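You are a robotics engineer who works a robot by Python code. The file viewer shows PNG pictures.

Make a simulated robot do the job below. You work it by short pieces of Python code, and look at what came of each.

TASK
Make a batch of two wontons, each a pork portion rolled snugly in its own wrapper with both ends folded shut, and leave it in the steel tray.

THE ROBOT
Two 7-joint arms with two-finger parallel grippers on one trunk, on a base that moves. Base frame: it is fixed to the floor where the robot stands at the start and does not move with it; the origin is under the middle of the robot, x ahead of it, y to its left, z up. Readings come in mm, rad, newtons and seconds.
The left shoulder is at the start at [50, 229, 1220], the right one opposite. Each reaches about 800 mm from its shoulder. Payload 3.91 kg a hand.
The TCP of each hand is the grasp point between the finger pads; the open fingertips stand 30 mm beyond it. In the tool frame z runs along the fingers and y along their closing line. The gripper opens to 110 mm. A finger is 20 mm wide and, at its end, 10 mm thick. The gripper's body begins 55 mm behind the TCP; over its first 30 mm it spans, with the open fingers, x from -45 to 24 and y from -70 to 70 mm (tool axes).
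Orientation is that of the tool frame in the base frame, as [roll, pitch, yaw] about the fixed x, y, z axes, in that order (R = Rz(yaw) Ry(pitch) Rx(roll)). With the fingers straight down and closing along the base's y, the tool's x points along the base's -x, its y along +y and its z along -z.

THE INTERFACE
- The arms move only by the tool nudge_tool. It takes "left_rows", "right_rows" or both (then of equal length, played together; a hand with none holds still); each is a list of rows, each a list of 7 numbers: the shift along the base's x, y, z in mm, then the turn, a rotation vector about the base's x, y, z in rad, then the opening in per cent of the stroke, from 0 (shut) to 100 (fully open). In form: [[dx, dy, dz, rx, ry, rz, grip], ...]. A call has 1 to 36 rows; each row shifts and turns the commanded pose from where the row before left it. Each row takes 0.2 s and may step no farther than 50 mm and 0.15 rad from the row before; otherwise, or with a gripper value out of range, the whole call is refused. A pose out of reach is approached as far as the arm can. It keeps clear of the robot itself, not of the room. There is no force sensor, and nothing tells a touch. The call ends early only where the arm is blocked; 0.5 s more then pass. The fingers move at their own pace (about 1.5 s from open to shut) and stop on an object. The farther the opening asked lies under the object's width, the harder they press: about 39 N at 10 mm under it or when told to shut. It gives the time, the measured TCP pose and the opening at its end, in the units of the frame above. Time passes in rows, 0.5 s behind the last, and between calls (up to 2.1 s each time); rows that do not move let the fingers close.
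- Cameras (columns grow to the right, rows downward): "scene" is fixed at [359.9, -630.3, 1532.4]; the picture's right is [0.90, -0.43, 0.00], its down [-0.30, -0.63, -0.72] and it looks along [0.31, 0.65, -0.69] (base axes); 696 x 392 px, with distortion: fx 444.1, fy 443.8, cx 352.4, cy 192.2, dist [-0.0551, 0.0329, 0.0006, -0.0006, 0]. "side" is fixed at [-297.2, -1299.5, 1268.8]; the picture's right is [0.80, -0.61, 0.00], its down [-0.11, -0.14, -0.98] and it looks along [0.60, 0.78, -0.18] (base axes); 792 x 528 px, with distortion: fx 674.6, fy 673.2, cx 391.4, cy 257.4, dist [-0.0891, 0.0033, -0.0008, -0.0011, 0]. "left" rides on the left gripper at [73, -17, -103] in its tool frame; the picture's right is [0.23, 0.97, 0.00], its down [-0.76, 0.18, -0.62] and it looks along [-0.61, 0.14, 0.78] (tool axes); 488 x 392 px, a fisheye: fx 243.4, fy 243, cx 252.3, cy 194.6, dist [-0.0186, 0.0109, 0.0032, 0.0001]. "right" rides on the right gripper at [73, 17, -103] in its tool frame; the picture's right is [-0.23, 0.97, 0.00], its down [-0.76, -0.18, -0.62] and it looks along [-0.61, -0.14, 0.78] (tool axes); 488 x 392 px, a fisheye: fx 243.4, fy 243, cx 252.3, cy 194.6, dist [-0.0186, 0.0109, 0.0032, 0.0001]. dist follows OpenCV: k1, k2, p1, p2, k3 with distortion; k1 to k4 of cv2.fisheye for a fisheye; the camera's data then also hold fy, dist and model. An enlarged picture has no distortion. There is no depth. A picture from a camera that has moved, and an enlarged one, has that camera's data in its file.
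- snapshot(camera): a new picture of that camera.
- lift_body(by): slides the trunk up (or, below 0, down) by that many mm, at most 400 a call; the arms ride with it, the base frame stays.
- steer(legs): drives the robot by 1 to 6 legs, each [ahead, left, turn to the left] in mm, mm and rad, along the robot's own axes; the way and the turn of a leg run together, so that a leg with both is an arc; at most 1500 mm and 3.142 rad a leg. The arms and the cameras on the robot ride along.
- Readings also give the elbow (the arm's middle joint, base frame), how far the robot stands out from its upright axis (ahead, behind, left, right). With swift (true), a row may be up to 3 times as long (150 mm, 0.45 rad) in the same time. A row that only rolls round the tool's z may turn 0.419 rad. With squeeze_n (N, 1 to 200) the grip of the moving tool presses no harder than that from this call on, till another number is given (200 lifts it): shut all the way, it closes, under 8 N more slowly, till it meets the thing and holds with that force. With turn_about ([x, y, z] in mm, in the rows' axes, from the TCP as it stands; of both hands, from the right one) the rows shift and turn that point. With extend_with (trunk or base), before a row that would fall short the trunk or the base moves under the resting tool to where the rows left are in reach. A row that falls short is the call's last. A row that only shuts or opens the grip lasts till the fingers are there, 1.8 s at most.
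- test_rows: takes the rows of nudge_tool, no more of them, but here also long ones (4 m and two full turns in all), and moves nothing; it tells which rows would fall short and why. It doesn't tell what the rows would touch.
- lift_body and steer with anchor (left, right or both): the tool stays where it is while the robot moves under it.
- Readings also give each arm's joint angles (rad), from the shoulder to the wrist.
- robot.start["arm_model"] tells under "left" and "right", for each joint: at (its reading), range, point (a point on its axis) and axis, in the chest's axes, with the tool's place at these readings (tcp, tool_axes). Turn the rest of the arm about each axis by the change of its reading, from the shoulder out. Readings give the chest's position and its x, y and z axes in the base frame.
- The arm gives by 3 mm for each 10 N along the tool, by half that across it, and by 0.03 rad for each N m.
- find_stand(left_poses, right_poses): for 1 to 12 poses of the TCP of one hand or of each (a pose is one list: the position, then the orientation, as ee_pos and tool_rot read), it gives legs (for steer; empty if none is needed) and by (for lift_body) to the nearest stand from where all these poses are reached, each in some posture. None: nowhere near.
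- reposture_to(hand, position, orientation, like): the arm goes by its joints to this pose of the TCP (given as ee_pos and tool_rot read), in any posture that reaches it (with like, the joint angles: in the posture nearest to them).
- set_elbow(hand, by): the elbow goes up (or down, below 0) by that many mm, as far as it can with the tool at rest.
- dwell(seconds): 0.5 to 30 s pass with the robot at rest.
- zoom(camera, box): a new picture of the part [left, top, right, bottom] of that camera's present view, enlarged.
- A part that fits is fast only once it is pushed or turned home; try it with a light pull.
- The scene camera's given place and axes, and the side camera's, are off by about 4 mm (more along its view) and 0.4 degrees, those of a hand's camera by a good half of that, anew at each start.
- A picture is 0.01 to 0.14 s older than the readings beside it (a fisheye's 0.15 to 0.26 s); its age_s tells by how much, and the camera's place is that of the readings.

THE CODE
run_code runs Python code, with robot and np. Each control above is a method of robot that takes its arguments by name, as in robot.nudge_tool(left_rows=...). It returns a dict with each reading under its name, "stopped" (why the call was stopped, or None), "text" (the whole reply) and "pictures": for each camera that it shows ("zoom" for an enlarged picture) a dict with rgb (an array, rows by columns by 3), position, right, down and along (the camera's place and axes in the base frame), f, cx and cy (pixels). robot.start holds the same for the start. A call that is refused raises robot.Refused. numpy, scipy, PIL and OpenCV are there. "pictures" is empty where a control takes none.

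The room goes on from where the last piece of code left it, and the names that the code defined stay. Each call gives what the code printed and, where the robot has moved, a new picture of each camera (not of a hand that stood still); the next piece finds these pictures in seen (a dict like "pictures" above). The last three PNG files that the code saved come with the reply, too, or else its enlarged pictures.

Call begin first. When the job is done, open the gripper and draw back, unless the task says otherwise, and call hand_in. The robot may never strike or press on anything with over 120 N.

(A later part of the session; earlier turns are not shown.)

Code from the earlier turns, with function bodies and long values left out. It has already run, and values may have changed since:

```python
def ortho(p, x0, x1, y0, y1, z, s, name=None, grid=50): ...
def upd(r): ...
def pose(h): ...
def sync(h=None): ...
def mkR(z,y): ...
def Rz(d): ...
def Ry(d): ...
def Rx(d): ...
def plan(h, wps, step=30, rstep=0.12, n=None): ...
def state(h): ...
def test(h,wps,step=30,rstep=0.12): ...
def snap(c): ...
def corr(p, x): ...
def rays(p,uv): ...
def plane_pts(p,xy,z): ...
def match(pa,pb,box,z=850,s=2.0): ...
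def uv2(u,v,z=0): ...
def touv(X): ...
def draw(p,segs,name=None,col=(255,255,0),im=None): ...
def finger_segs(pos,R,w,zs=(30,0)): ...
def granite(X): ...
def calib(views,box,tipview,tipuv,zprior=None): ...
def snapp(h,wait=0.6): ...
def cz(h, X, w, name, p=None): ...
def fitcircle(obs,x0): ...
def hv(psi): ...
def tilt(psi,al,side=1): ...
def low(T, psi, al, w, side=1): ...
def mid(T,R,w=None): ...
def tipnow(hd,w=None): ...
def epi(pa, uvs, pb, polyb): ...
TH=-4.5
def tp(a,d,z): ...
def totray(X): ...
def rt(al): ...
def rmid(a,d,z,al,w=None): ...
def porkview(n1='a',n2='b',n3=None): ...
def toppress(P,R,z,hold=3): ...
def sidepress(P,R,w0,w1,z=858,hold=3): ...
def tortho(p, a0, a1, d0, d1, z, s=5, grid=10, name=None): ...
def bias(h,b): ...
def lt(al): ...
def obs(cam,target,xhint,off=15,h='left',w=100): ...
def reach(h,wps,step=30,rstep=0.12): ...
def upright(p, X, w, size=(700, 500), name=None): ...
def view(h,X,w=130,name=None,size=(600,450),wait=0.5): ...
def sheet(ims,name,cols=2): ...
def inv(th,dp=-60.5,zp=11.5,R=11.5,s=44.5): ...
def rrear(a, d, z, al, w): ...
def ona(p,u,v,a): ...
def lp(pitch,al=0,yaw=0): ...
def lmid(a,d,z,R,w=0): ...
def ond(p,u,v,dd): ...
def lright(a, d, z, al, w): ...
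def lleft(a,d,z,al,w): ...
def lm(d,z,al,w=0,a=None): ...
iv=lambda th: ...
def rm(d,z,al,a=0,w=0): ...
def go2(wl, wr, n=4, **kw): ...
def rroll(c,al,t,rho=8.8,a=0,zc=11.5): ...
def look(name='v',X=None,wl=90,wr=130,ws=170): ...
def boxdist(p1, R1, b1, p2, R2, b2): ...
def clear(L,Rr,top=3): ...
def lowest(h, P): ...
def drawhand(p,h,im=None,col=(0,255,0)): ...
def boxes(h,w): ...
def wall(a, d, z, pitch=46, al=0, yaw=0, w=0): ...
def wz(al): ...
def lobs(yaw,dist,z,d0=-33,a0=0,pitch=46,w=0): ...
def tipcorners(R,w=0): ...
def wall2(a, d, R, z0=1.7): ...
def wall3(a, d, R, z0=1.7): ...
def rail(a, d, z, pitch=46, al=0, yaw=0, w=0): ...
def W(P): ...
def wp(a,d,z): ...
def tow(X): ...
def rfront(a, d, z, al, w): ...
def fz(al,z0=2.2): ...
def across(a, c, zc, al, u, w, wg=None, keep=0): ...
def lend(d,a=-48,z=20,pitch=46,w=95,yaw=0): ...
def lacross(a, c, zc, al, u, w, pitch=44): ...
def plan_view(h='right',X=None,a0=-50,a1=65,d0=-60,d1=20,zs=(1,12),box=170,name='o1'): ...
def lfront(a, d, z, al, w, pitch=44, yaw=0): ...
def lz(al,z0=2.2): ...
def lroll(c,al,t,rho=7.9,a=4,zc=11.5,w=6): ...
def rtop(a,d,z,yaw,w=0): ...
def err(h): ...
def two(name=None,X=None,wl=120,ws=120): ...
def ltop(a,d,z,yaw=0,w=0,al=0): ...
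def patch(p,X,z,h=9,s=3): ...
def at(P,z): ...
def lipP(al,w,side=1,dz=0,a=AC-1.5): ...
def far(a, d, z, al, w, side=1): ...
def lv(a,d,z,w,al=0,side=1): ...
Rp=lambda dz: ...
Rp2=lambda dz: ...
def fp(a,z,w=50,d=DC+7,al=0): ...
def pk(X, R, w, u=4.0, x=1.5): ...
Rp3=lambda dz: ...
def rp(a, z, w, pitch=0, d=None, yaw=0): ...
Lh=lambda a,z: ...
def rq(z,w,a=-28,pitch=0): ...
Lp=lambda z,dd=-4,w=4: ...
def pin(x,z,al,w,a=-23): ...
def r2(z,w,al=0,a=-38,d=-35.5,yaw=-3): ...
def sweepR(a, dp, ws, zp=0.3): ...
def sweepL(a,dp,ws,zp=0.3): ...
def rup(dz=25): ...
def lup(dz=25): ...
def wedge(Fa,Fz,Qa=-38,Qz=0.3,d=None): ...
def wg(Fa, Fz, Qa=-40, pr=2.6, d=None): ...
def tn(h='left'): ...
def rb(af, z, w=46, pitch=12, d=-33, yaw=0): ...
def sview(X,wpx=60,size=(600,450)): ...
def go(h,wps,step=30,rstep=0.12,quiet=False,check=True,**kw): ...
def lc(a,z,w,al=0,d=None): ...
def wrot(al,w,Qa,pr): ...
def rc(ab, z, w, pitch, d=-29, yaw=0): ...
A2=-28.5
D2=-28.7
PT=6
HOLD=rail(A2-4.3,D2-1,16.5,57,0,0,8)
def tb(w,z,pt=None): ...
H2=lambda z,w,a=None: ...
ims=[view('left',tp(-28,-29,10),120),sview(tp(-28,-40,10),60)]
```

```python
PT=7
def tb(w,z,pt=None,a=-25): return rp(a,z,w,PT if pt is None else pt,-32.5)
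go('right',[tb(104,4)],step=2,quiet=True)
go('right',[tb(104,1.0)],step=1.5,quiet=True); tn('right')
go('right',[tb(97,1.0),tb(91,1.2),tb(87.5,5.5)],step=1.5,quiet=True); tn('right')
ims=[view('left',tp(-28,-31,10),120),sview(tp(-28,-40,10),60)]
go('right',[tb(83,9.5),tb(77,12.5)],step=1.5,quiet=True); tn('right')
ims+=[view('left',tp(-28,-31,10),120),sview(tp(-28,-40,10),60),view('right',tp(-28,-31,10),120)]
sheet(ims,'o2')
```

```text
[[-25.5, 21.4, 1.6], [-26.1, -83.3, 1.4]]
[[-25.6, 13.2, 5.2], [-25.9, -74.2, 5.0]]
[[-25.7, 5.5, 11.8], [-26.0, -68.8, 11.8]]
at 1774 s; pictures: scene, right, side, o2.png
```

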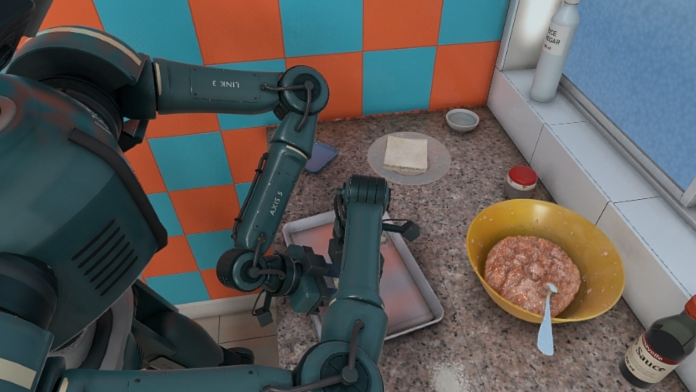

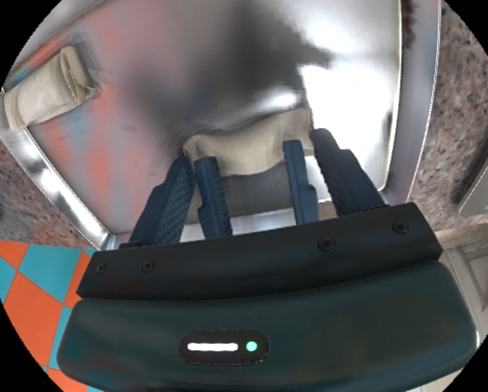

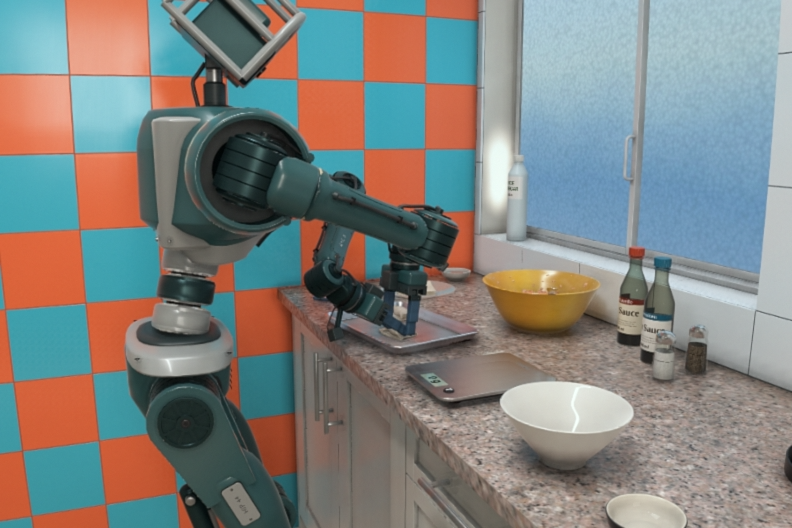

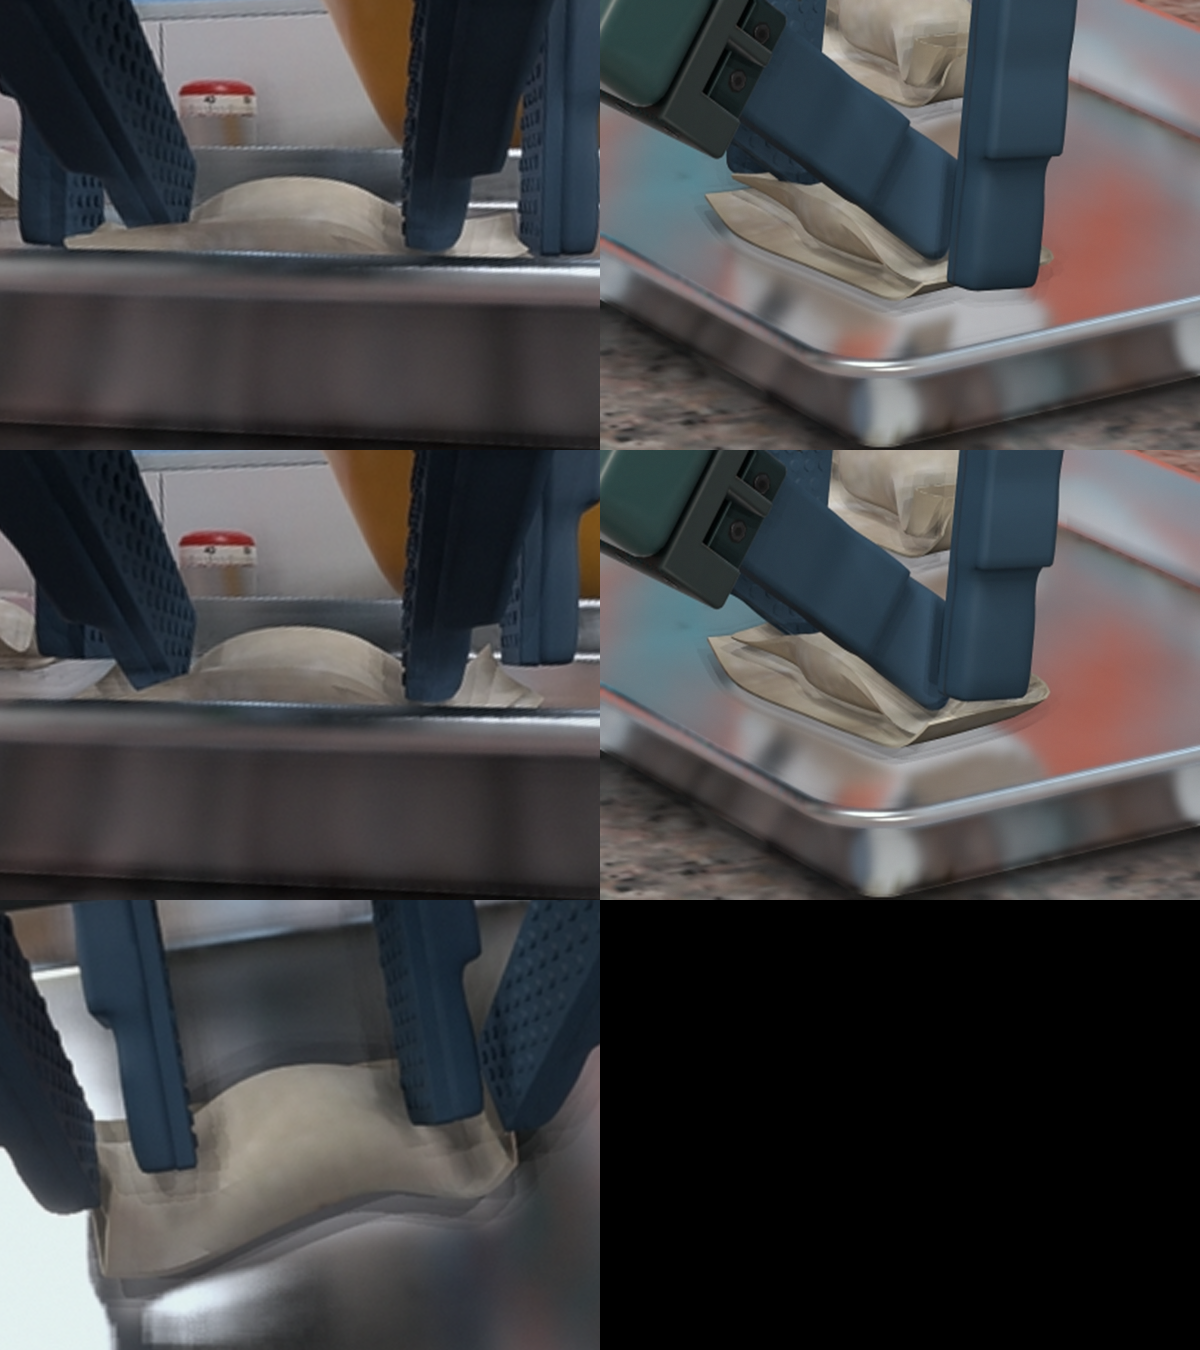

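```python
go('right',[tb(73,13)],step=1.5,quiet=True); upd(robot.dwell(seconds=0.5))
go('right',[tb(100,13)],quiet=True); upd(robot.dwell(seconds=0.5))
go('right',[tb(100,0.3)],step=2.5,quiet=True); tn('right')
ims=[view('left',tp(-28,-31,10),120),sview(tp(-28,-40,10),60)]
go('right',[tb(93,0.3),tb(88,1.0),tb(83.5,4),tb(79,6.5)],step=1.5,quiet=True); tn('right')
ims+=[view('left',tp(-28,-31,10),120),sview(tp(-28,-40,10),60),view('right',tp(-28,-31,10),120)]
sheet(ims,'o2')
```

```text
[[-25.2, 19.0, 1.8], [-25.7, -81.3, 1.8]]
[[-25.2, 8.7, 5.8], [-25.4, -67.8, 5.8]]
at 1782 s; pictures: scene, right, side, o2.png
```

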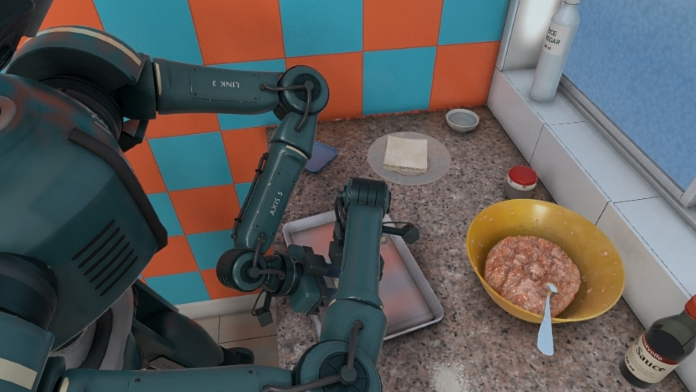

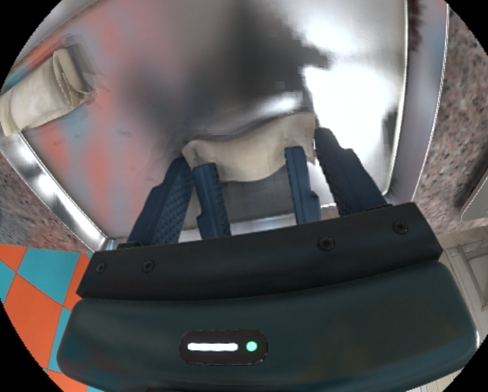

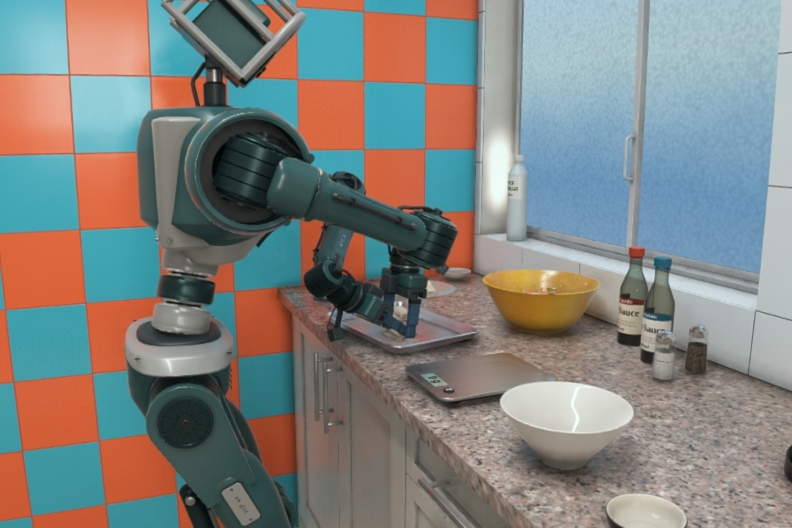

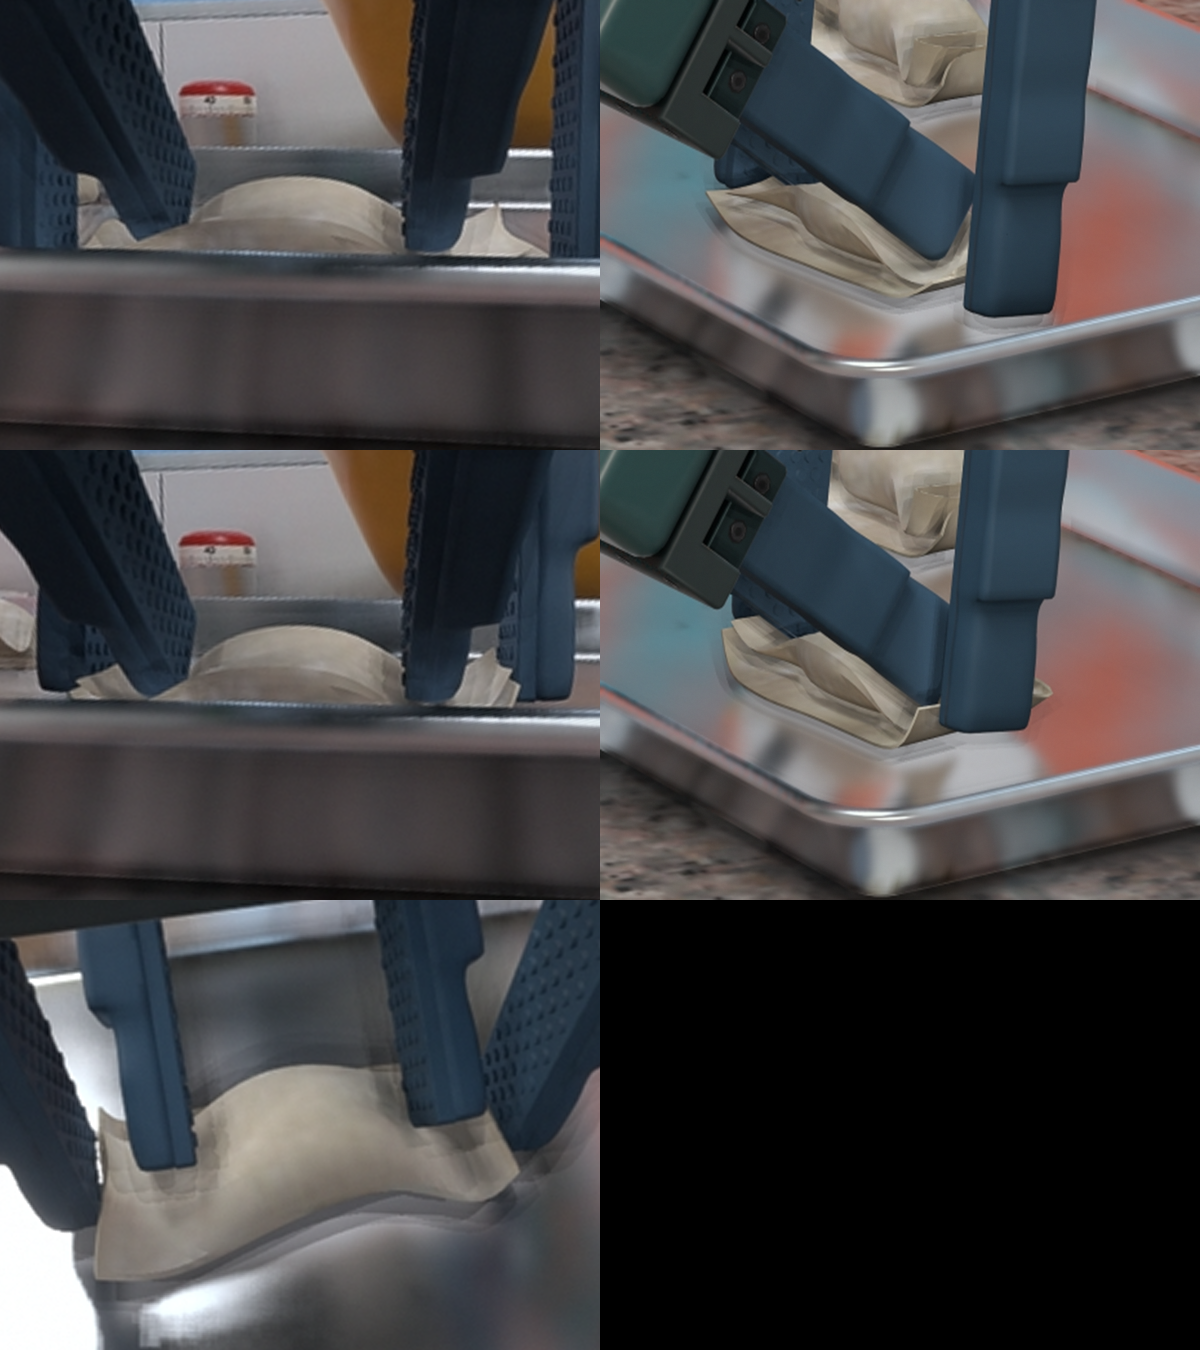

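```python
go('left',[H2(9,None),H2(15,None)],step=2,quiet=True)
go('left',[H2(15,20)],quiet=True); upd(robot.dwell(seconds=0.5)); tn()
ims=[view('left',tp(-28,-31,10),110),sview(tp(-28,-40,10),60)]
go('right',[tb(73,8),tb(67,9),tb(62,9)],step=1.0,quiet=True); upd(robot.dwell(seconds=0.5)); tn('right')
ims+=[view('left',tp(-28,-31,10),110),sview(tp(-28,-40,10),60),view('right',tp(-28,-31,10),110)]
sheet(ims,'o2')
```

```text
[[-21.2, -38.2, 24.0], [-21.1, -18.5, 23.9]]
[[-25.3, 0.2, 7.4], [-25.6, -63.1, 7.4]]
at 1788 s; pictures: scene, right, left, side, o2.png
```

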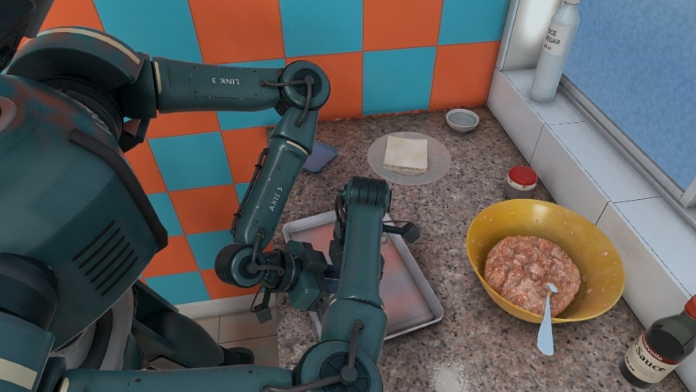

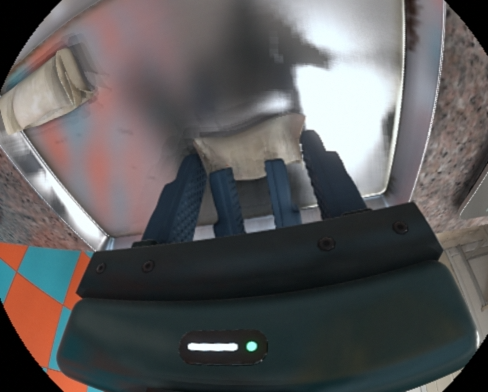

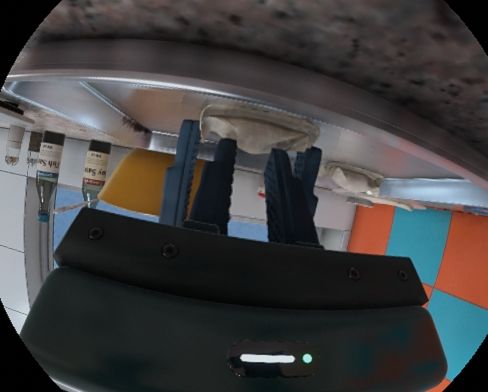

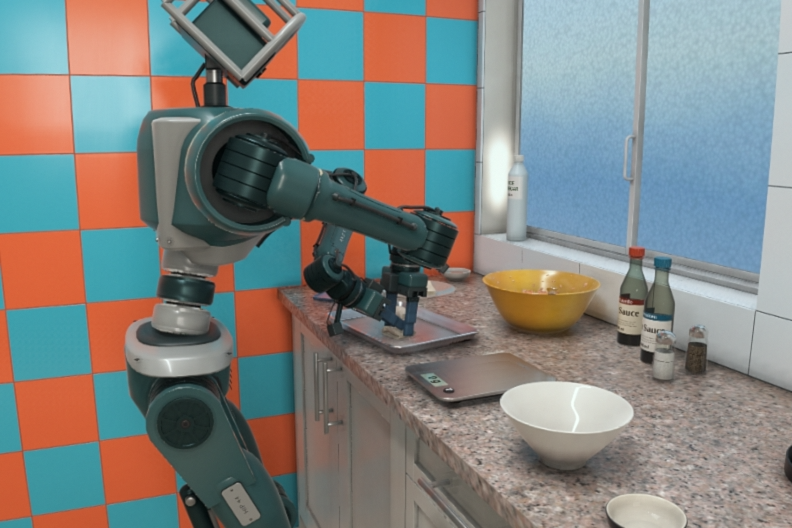

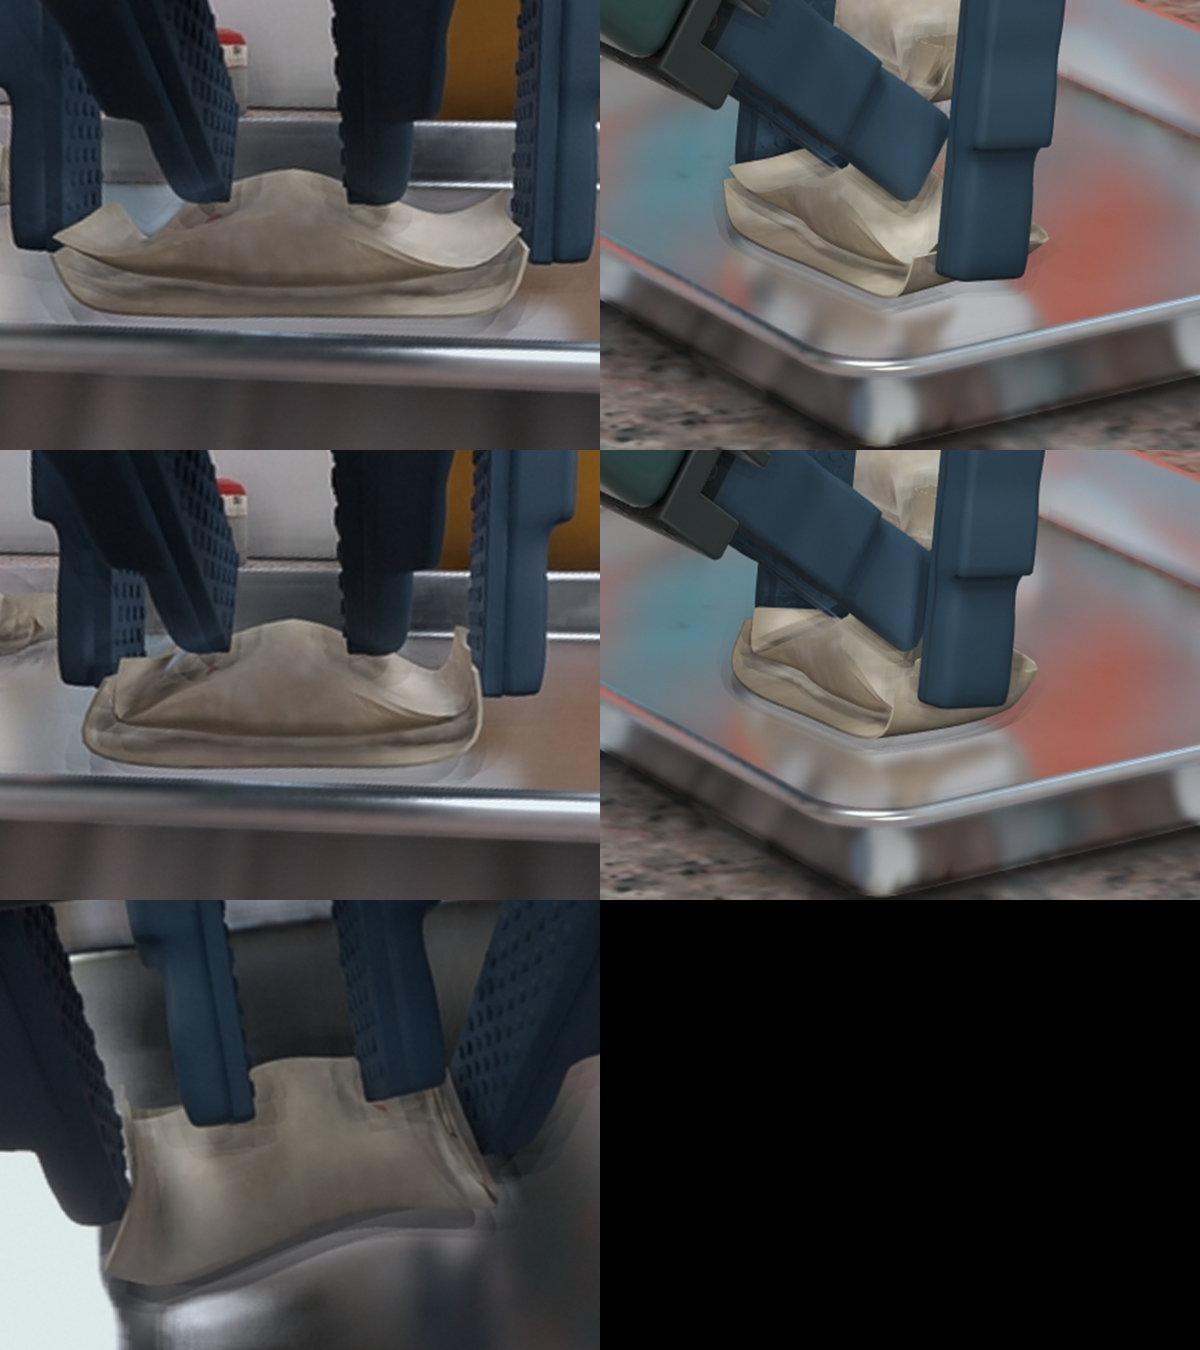

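```python
go('left',[H2(20,None)],step=2,quiet=True)
go('left',[H2(20,2)],quiet=True); upd(robot.dwell(seconds=0.5))
go('left',[H2(17,None)],step=2,quiet=True)
go('right',[tb(58,10),tb(54,10.5)],step=0.7,quiet=True); upd(robot.dwell(seconds=0.5)); tn('right')
ims=[view('left',tp(-28,-31,10),100),sview(tp(-28,-40,10),55),view('right',tp(-28,-31,10),100)]
sheet(ims,'o2')
```

```text
[[-26.1, -2.5, 10.1], [-26.3, -56.6, 10.1]]
at 1794 s; pictures: scene, right, left, side, o2.png
```

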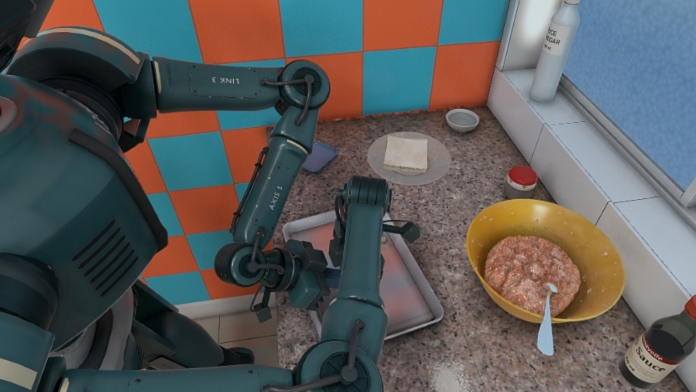

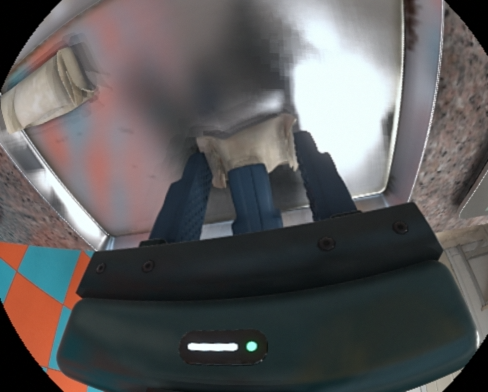

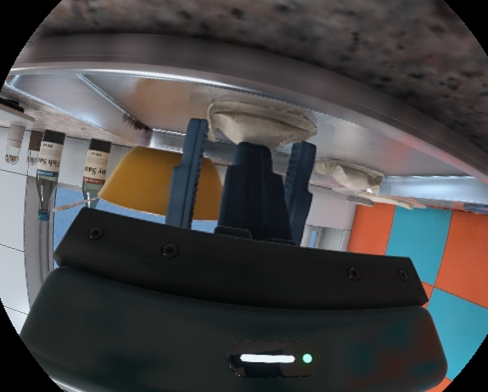

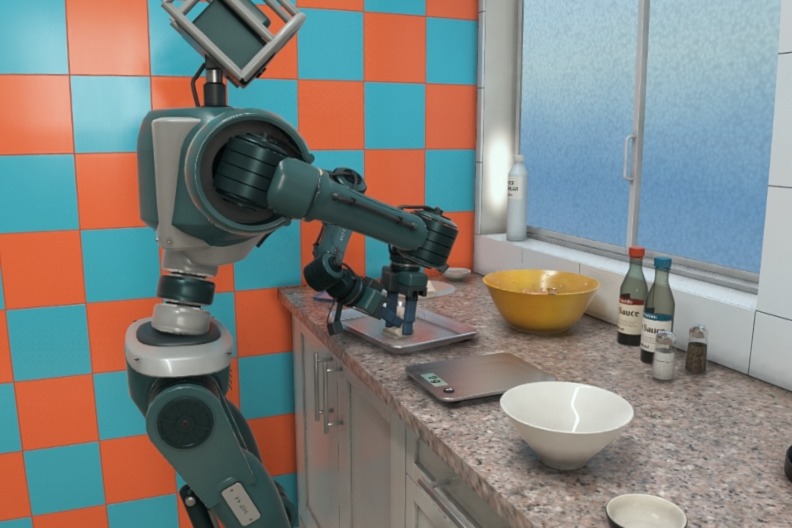

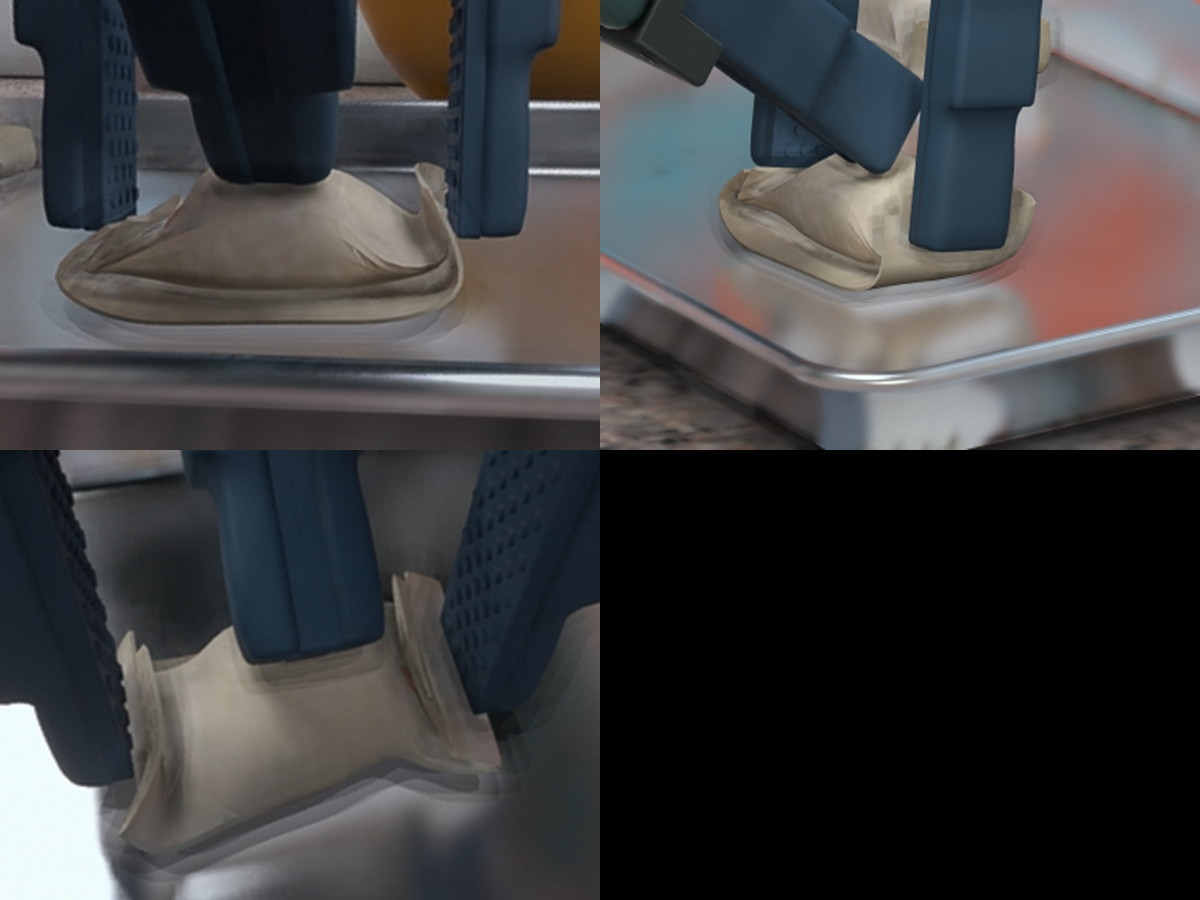

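```python
def tb2(dl,zl,dr,zr,a=-25,pt=None):
    # right hand by its two pad tip edges (left: dl,zl ; right: dr,zr), actual coordinates
    w=np.hypot(dl-dr,zl-zr); al=np.degrees(np.arctan2(zl-zr,dl-dr))
    R=Rz(TH)*Ry(PT if pt is None else pt)*Rz(-TH)*rt(al)
    return mid(tp(a+0.8,(dl+dr)/2-1.8,(zl+zr)/2),R,w)
P=tb2(-2.5,3.5,-56.3,10); print(P[2],[totray(P[0]+P[1].apply([0,s*P[2]/2,30])).round(1) for s in (-1,1)], clear(H2(17,2),P,2))
go('right',[(P[0],P[1],None)],step=1,rstep=0.02,quiet=True); tn('right')
ims=[view('left',tp(-28,-31,10),100),view('right',tp(-28,-31,10),100)]
sheet(ims,'o2')
```

```text
54.1912354537152 [array([-24.6,  -4.3,   3.5]), array([-23.8, -58.1,  10. ])] [(8.3, 'fB', 'fA'), (9.3, 'box', 'box')]
[[-23.9, -2.4, 4.3], [-23.5, -56.2, 10.5]]
at 1796 s; pictures: scene, right, side, o2.png
```

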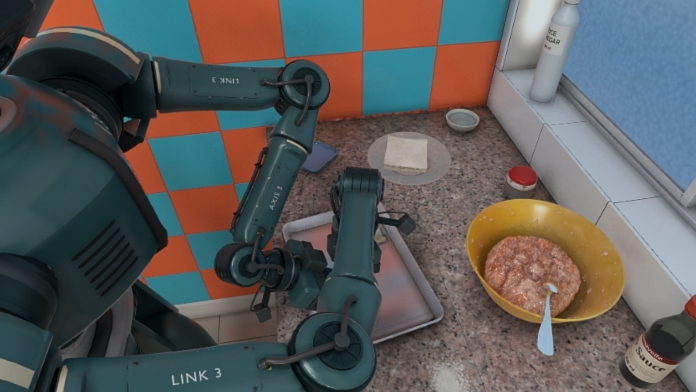

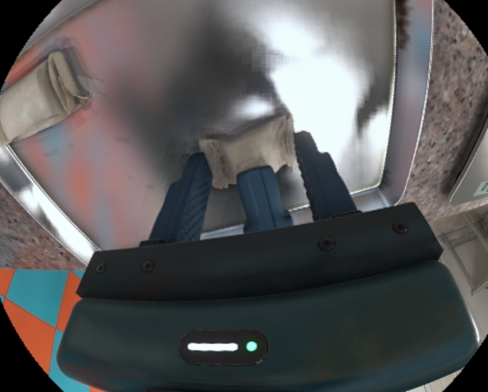

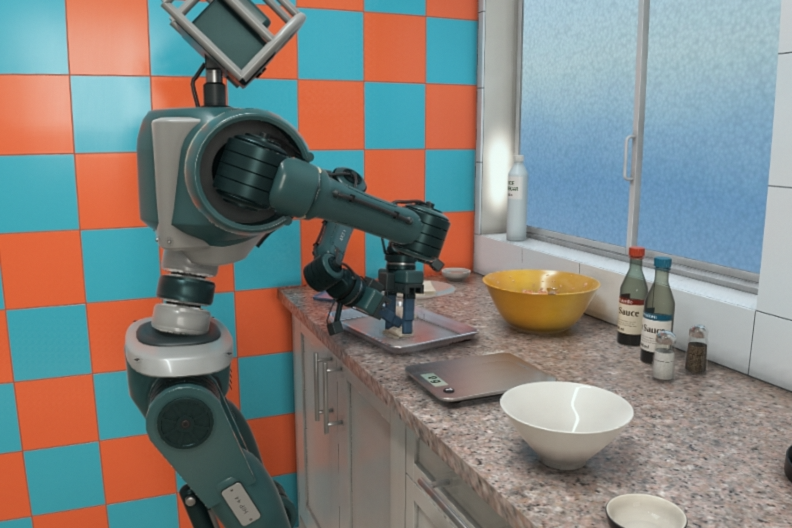

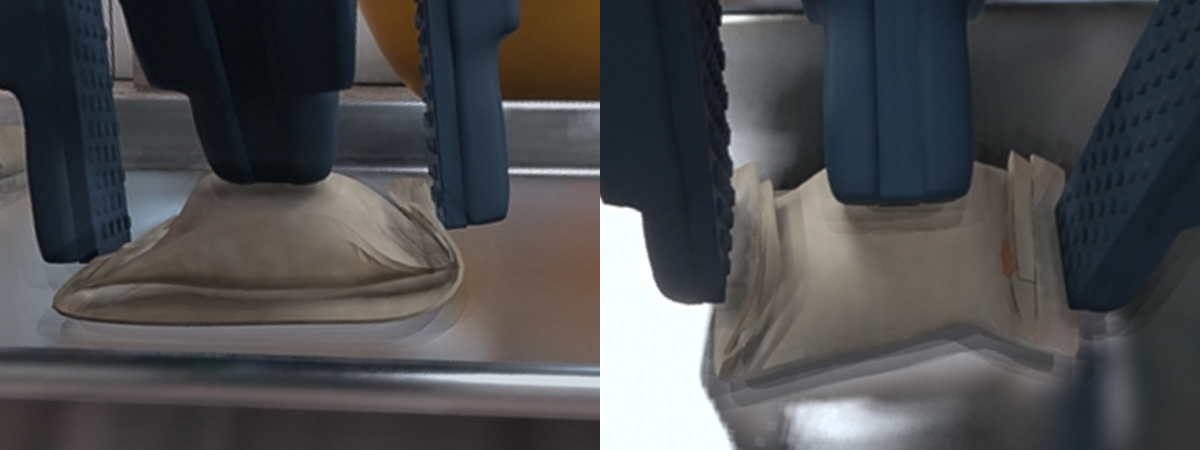

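```python
P=tb2(-2.5,11,-56.5,11); go('right',[(P[0],P[1],None)],step=1.2,rstep=0.02,quiet=True)
P=tb2(1.5,11,-52.5,13.5); go('right',[(P[0],P[1],None)],step=1,rstep=0.02,quiet=True); tn('right')
ims=[view('left',tp(-28,-31,10),100),view('right',tp(-28,-31,10),100),sview(tp(-28,-40,10),55)]
sheet(ims,'o2')
```

```text
[[-24.5, 2.3, 10.0], [-24.8, -51.8, 12.2]]
at 1801 s; pictures: scene, right, side, o2.png
```

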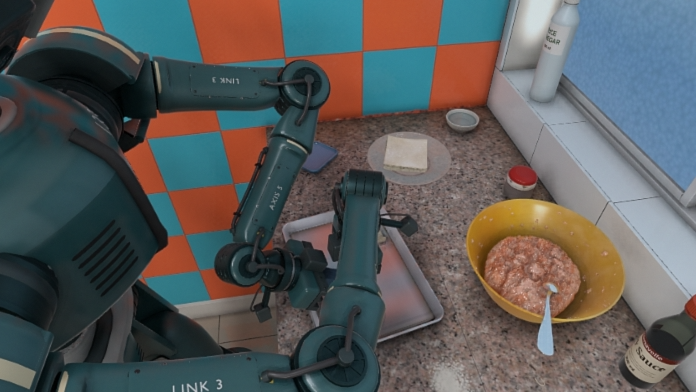

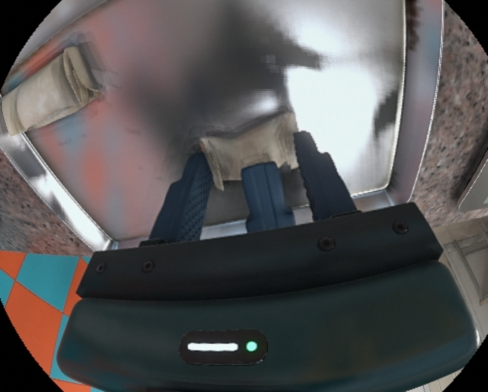

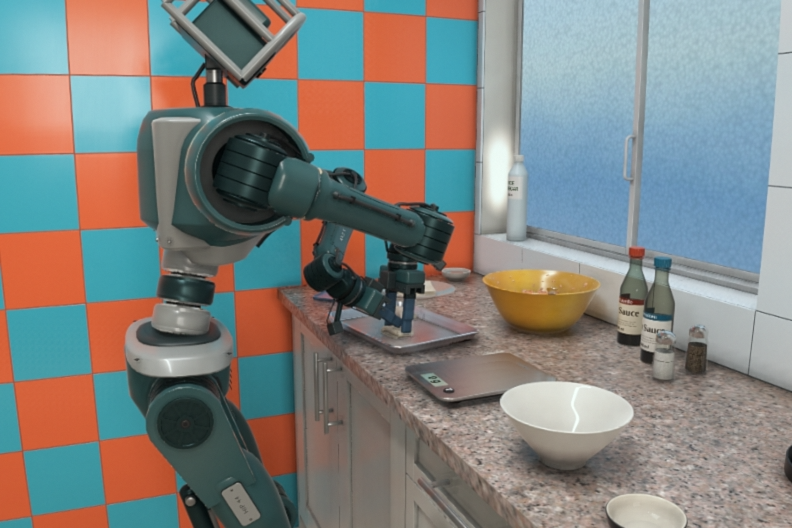

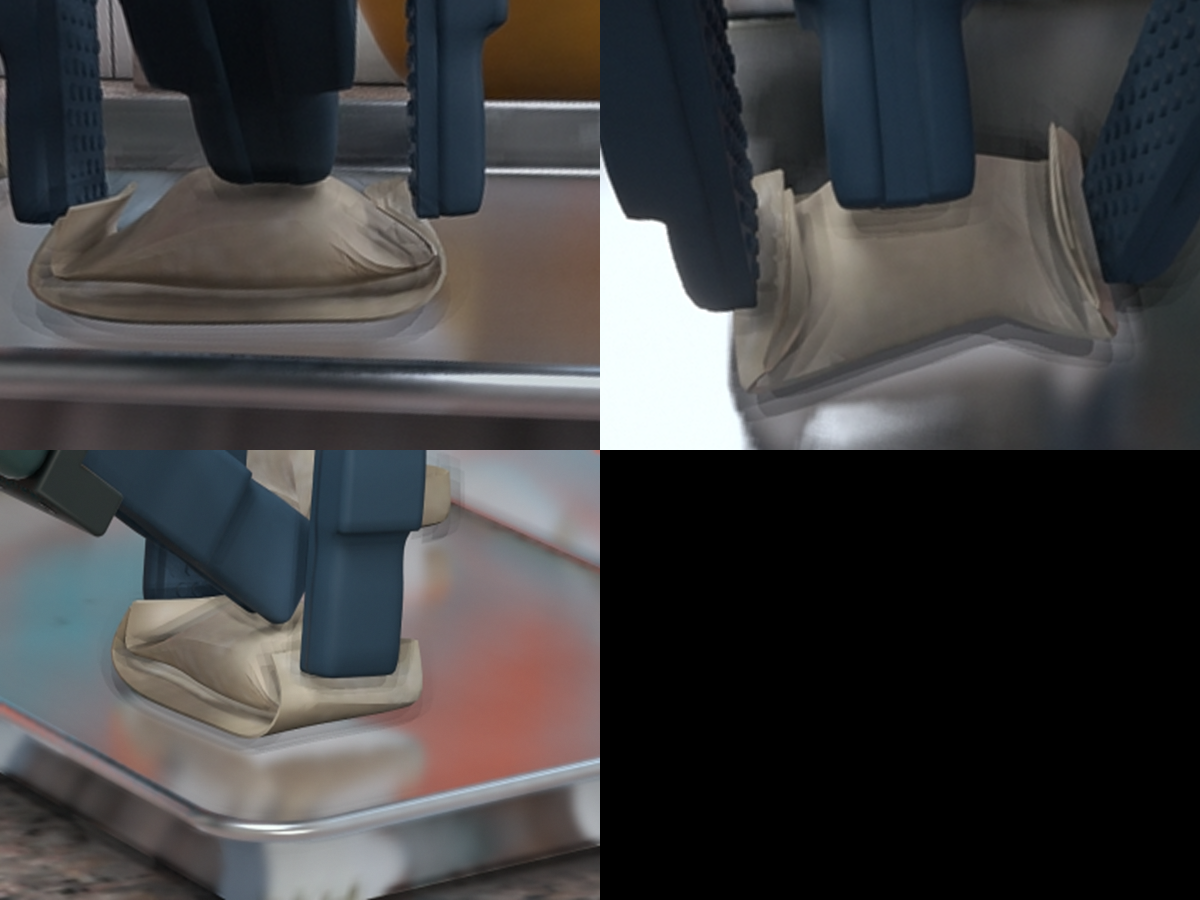

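```python
P=tb2(0,12,-53.7,8); go('right',[(P[0],P[1],None)],step=1,rstep=0.02,quiet=True); tn('right')
ims=[view('left',tp(-28,-31,10),100),view('right',tp(-28,-31,10),100)]
P=tb2(-1,12,-54.4,3.8); go('right',[(P[0],P[1],None)],step=1,rstep=0.02,quiet=True); tn('right')
ims+=[view('left',tp(-28,-31,10),100),view('right',tp(-28,-31,10),100)]
sheet(ims,'o2')
```

```text
[[-24.3, -0.1, 11.8], [-25.2, -54.0, 7.6]]
[[-22.7, 0.4, 12.2], [-24.1, -52.6, 4.1]]
at 1806 s; pictures: scene, right, side, o2.png
```

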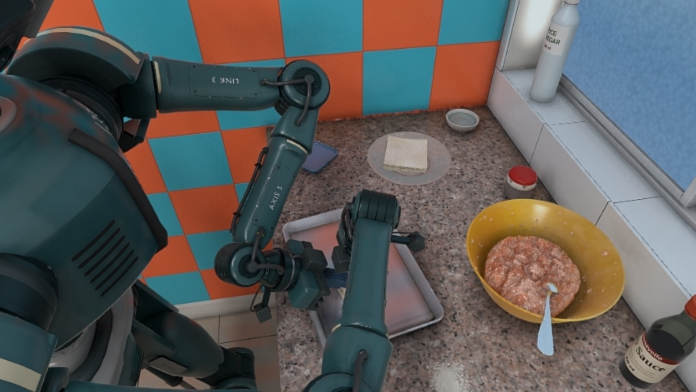

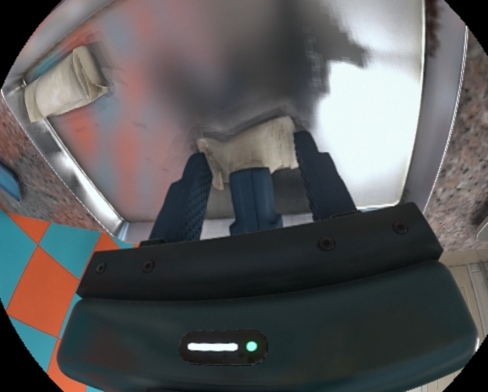

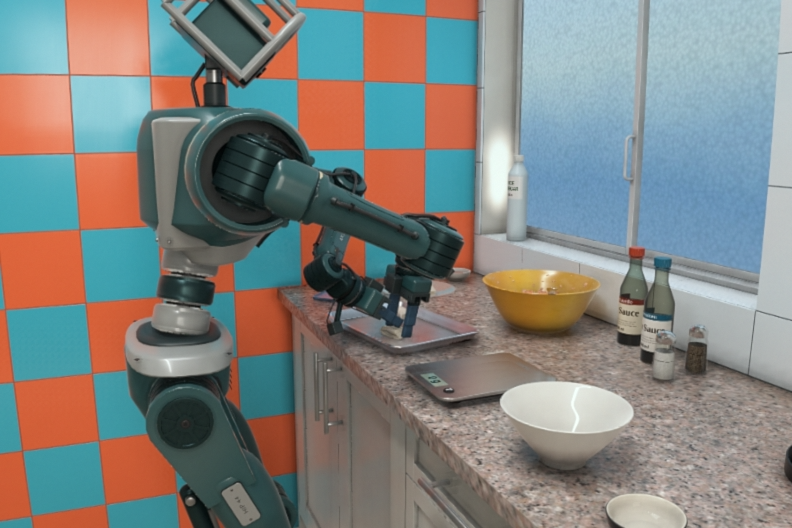

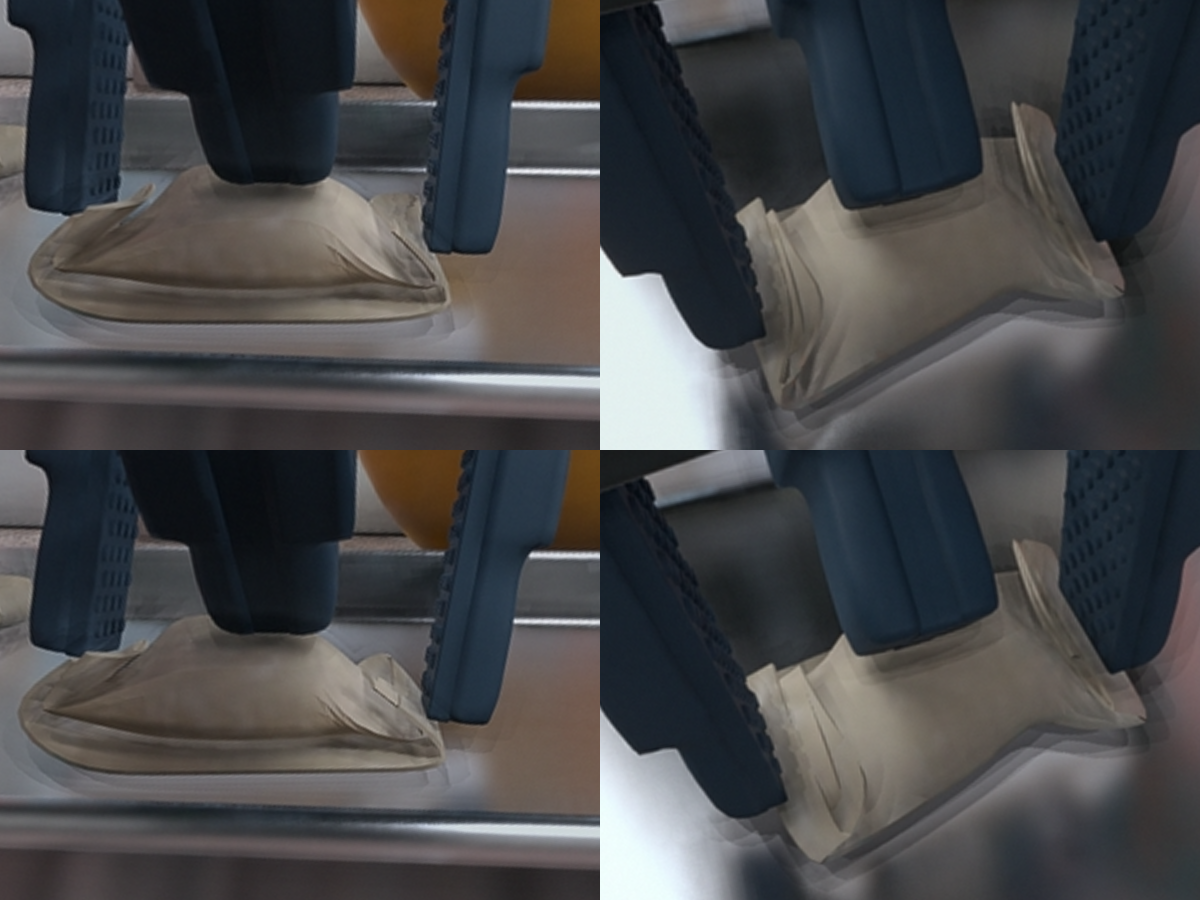

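```python
P=tb2(-1,20,-55,16); go('right',[(P[0],P[1],None)],step=2,rstep=0.03,quiet=True)
go('right',[tb(80,36)],step=4,quiet=True)
go('left',[H2(24,None),rail(-70,-30,36,52,0,0,None)],step=6,quiet=True)
go('left',[rail(-70,-30,36,52,0,0,90)],quiet=True)
ims=[view('left',tp(-28,-28,10),110),view('right',tp(-28,-28,10),110),sview(tp(-28,-35,10),55)]
sheet(ims,'o2')
z=plan_view('right',a0=-60,a1=5,d0=-80,d1=30,zs=(2,12),box=220,name='o1')
```

```text
cam [ 61. -51. 157.]
at 1814 s; pictures: scene, right, left, side, o2.png, o1.png
```

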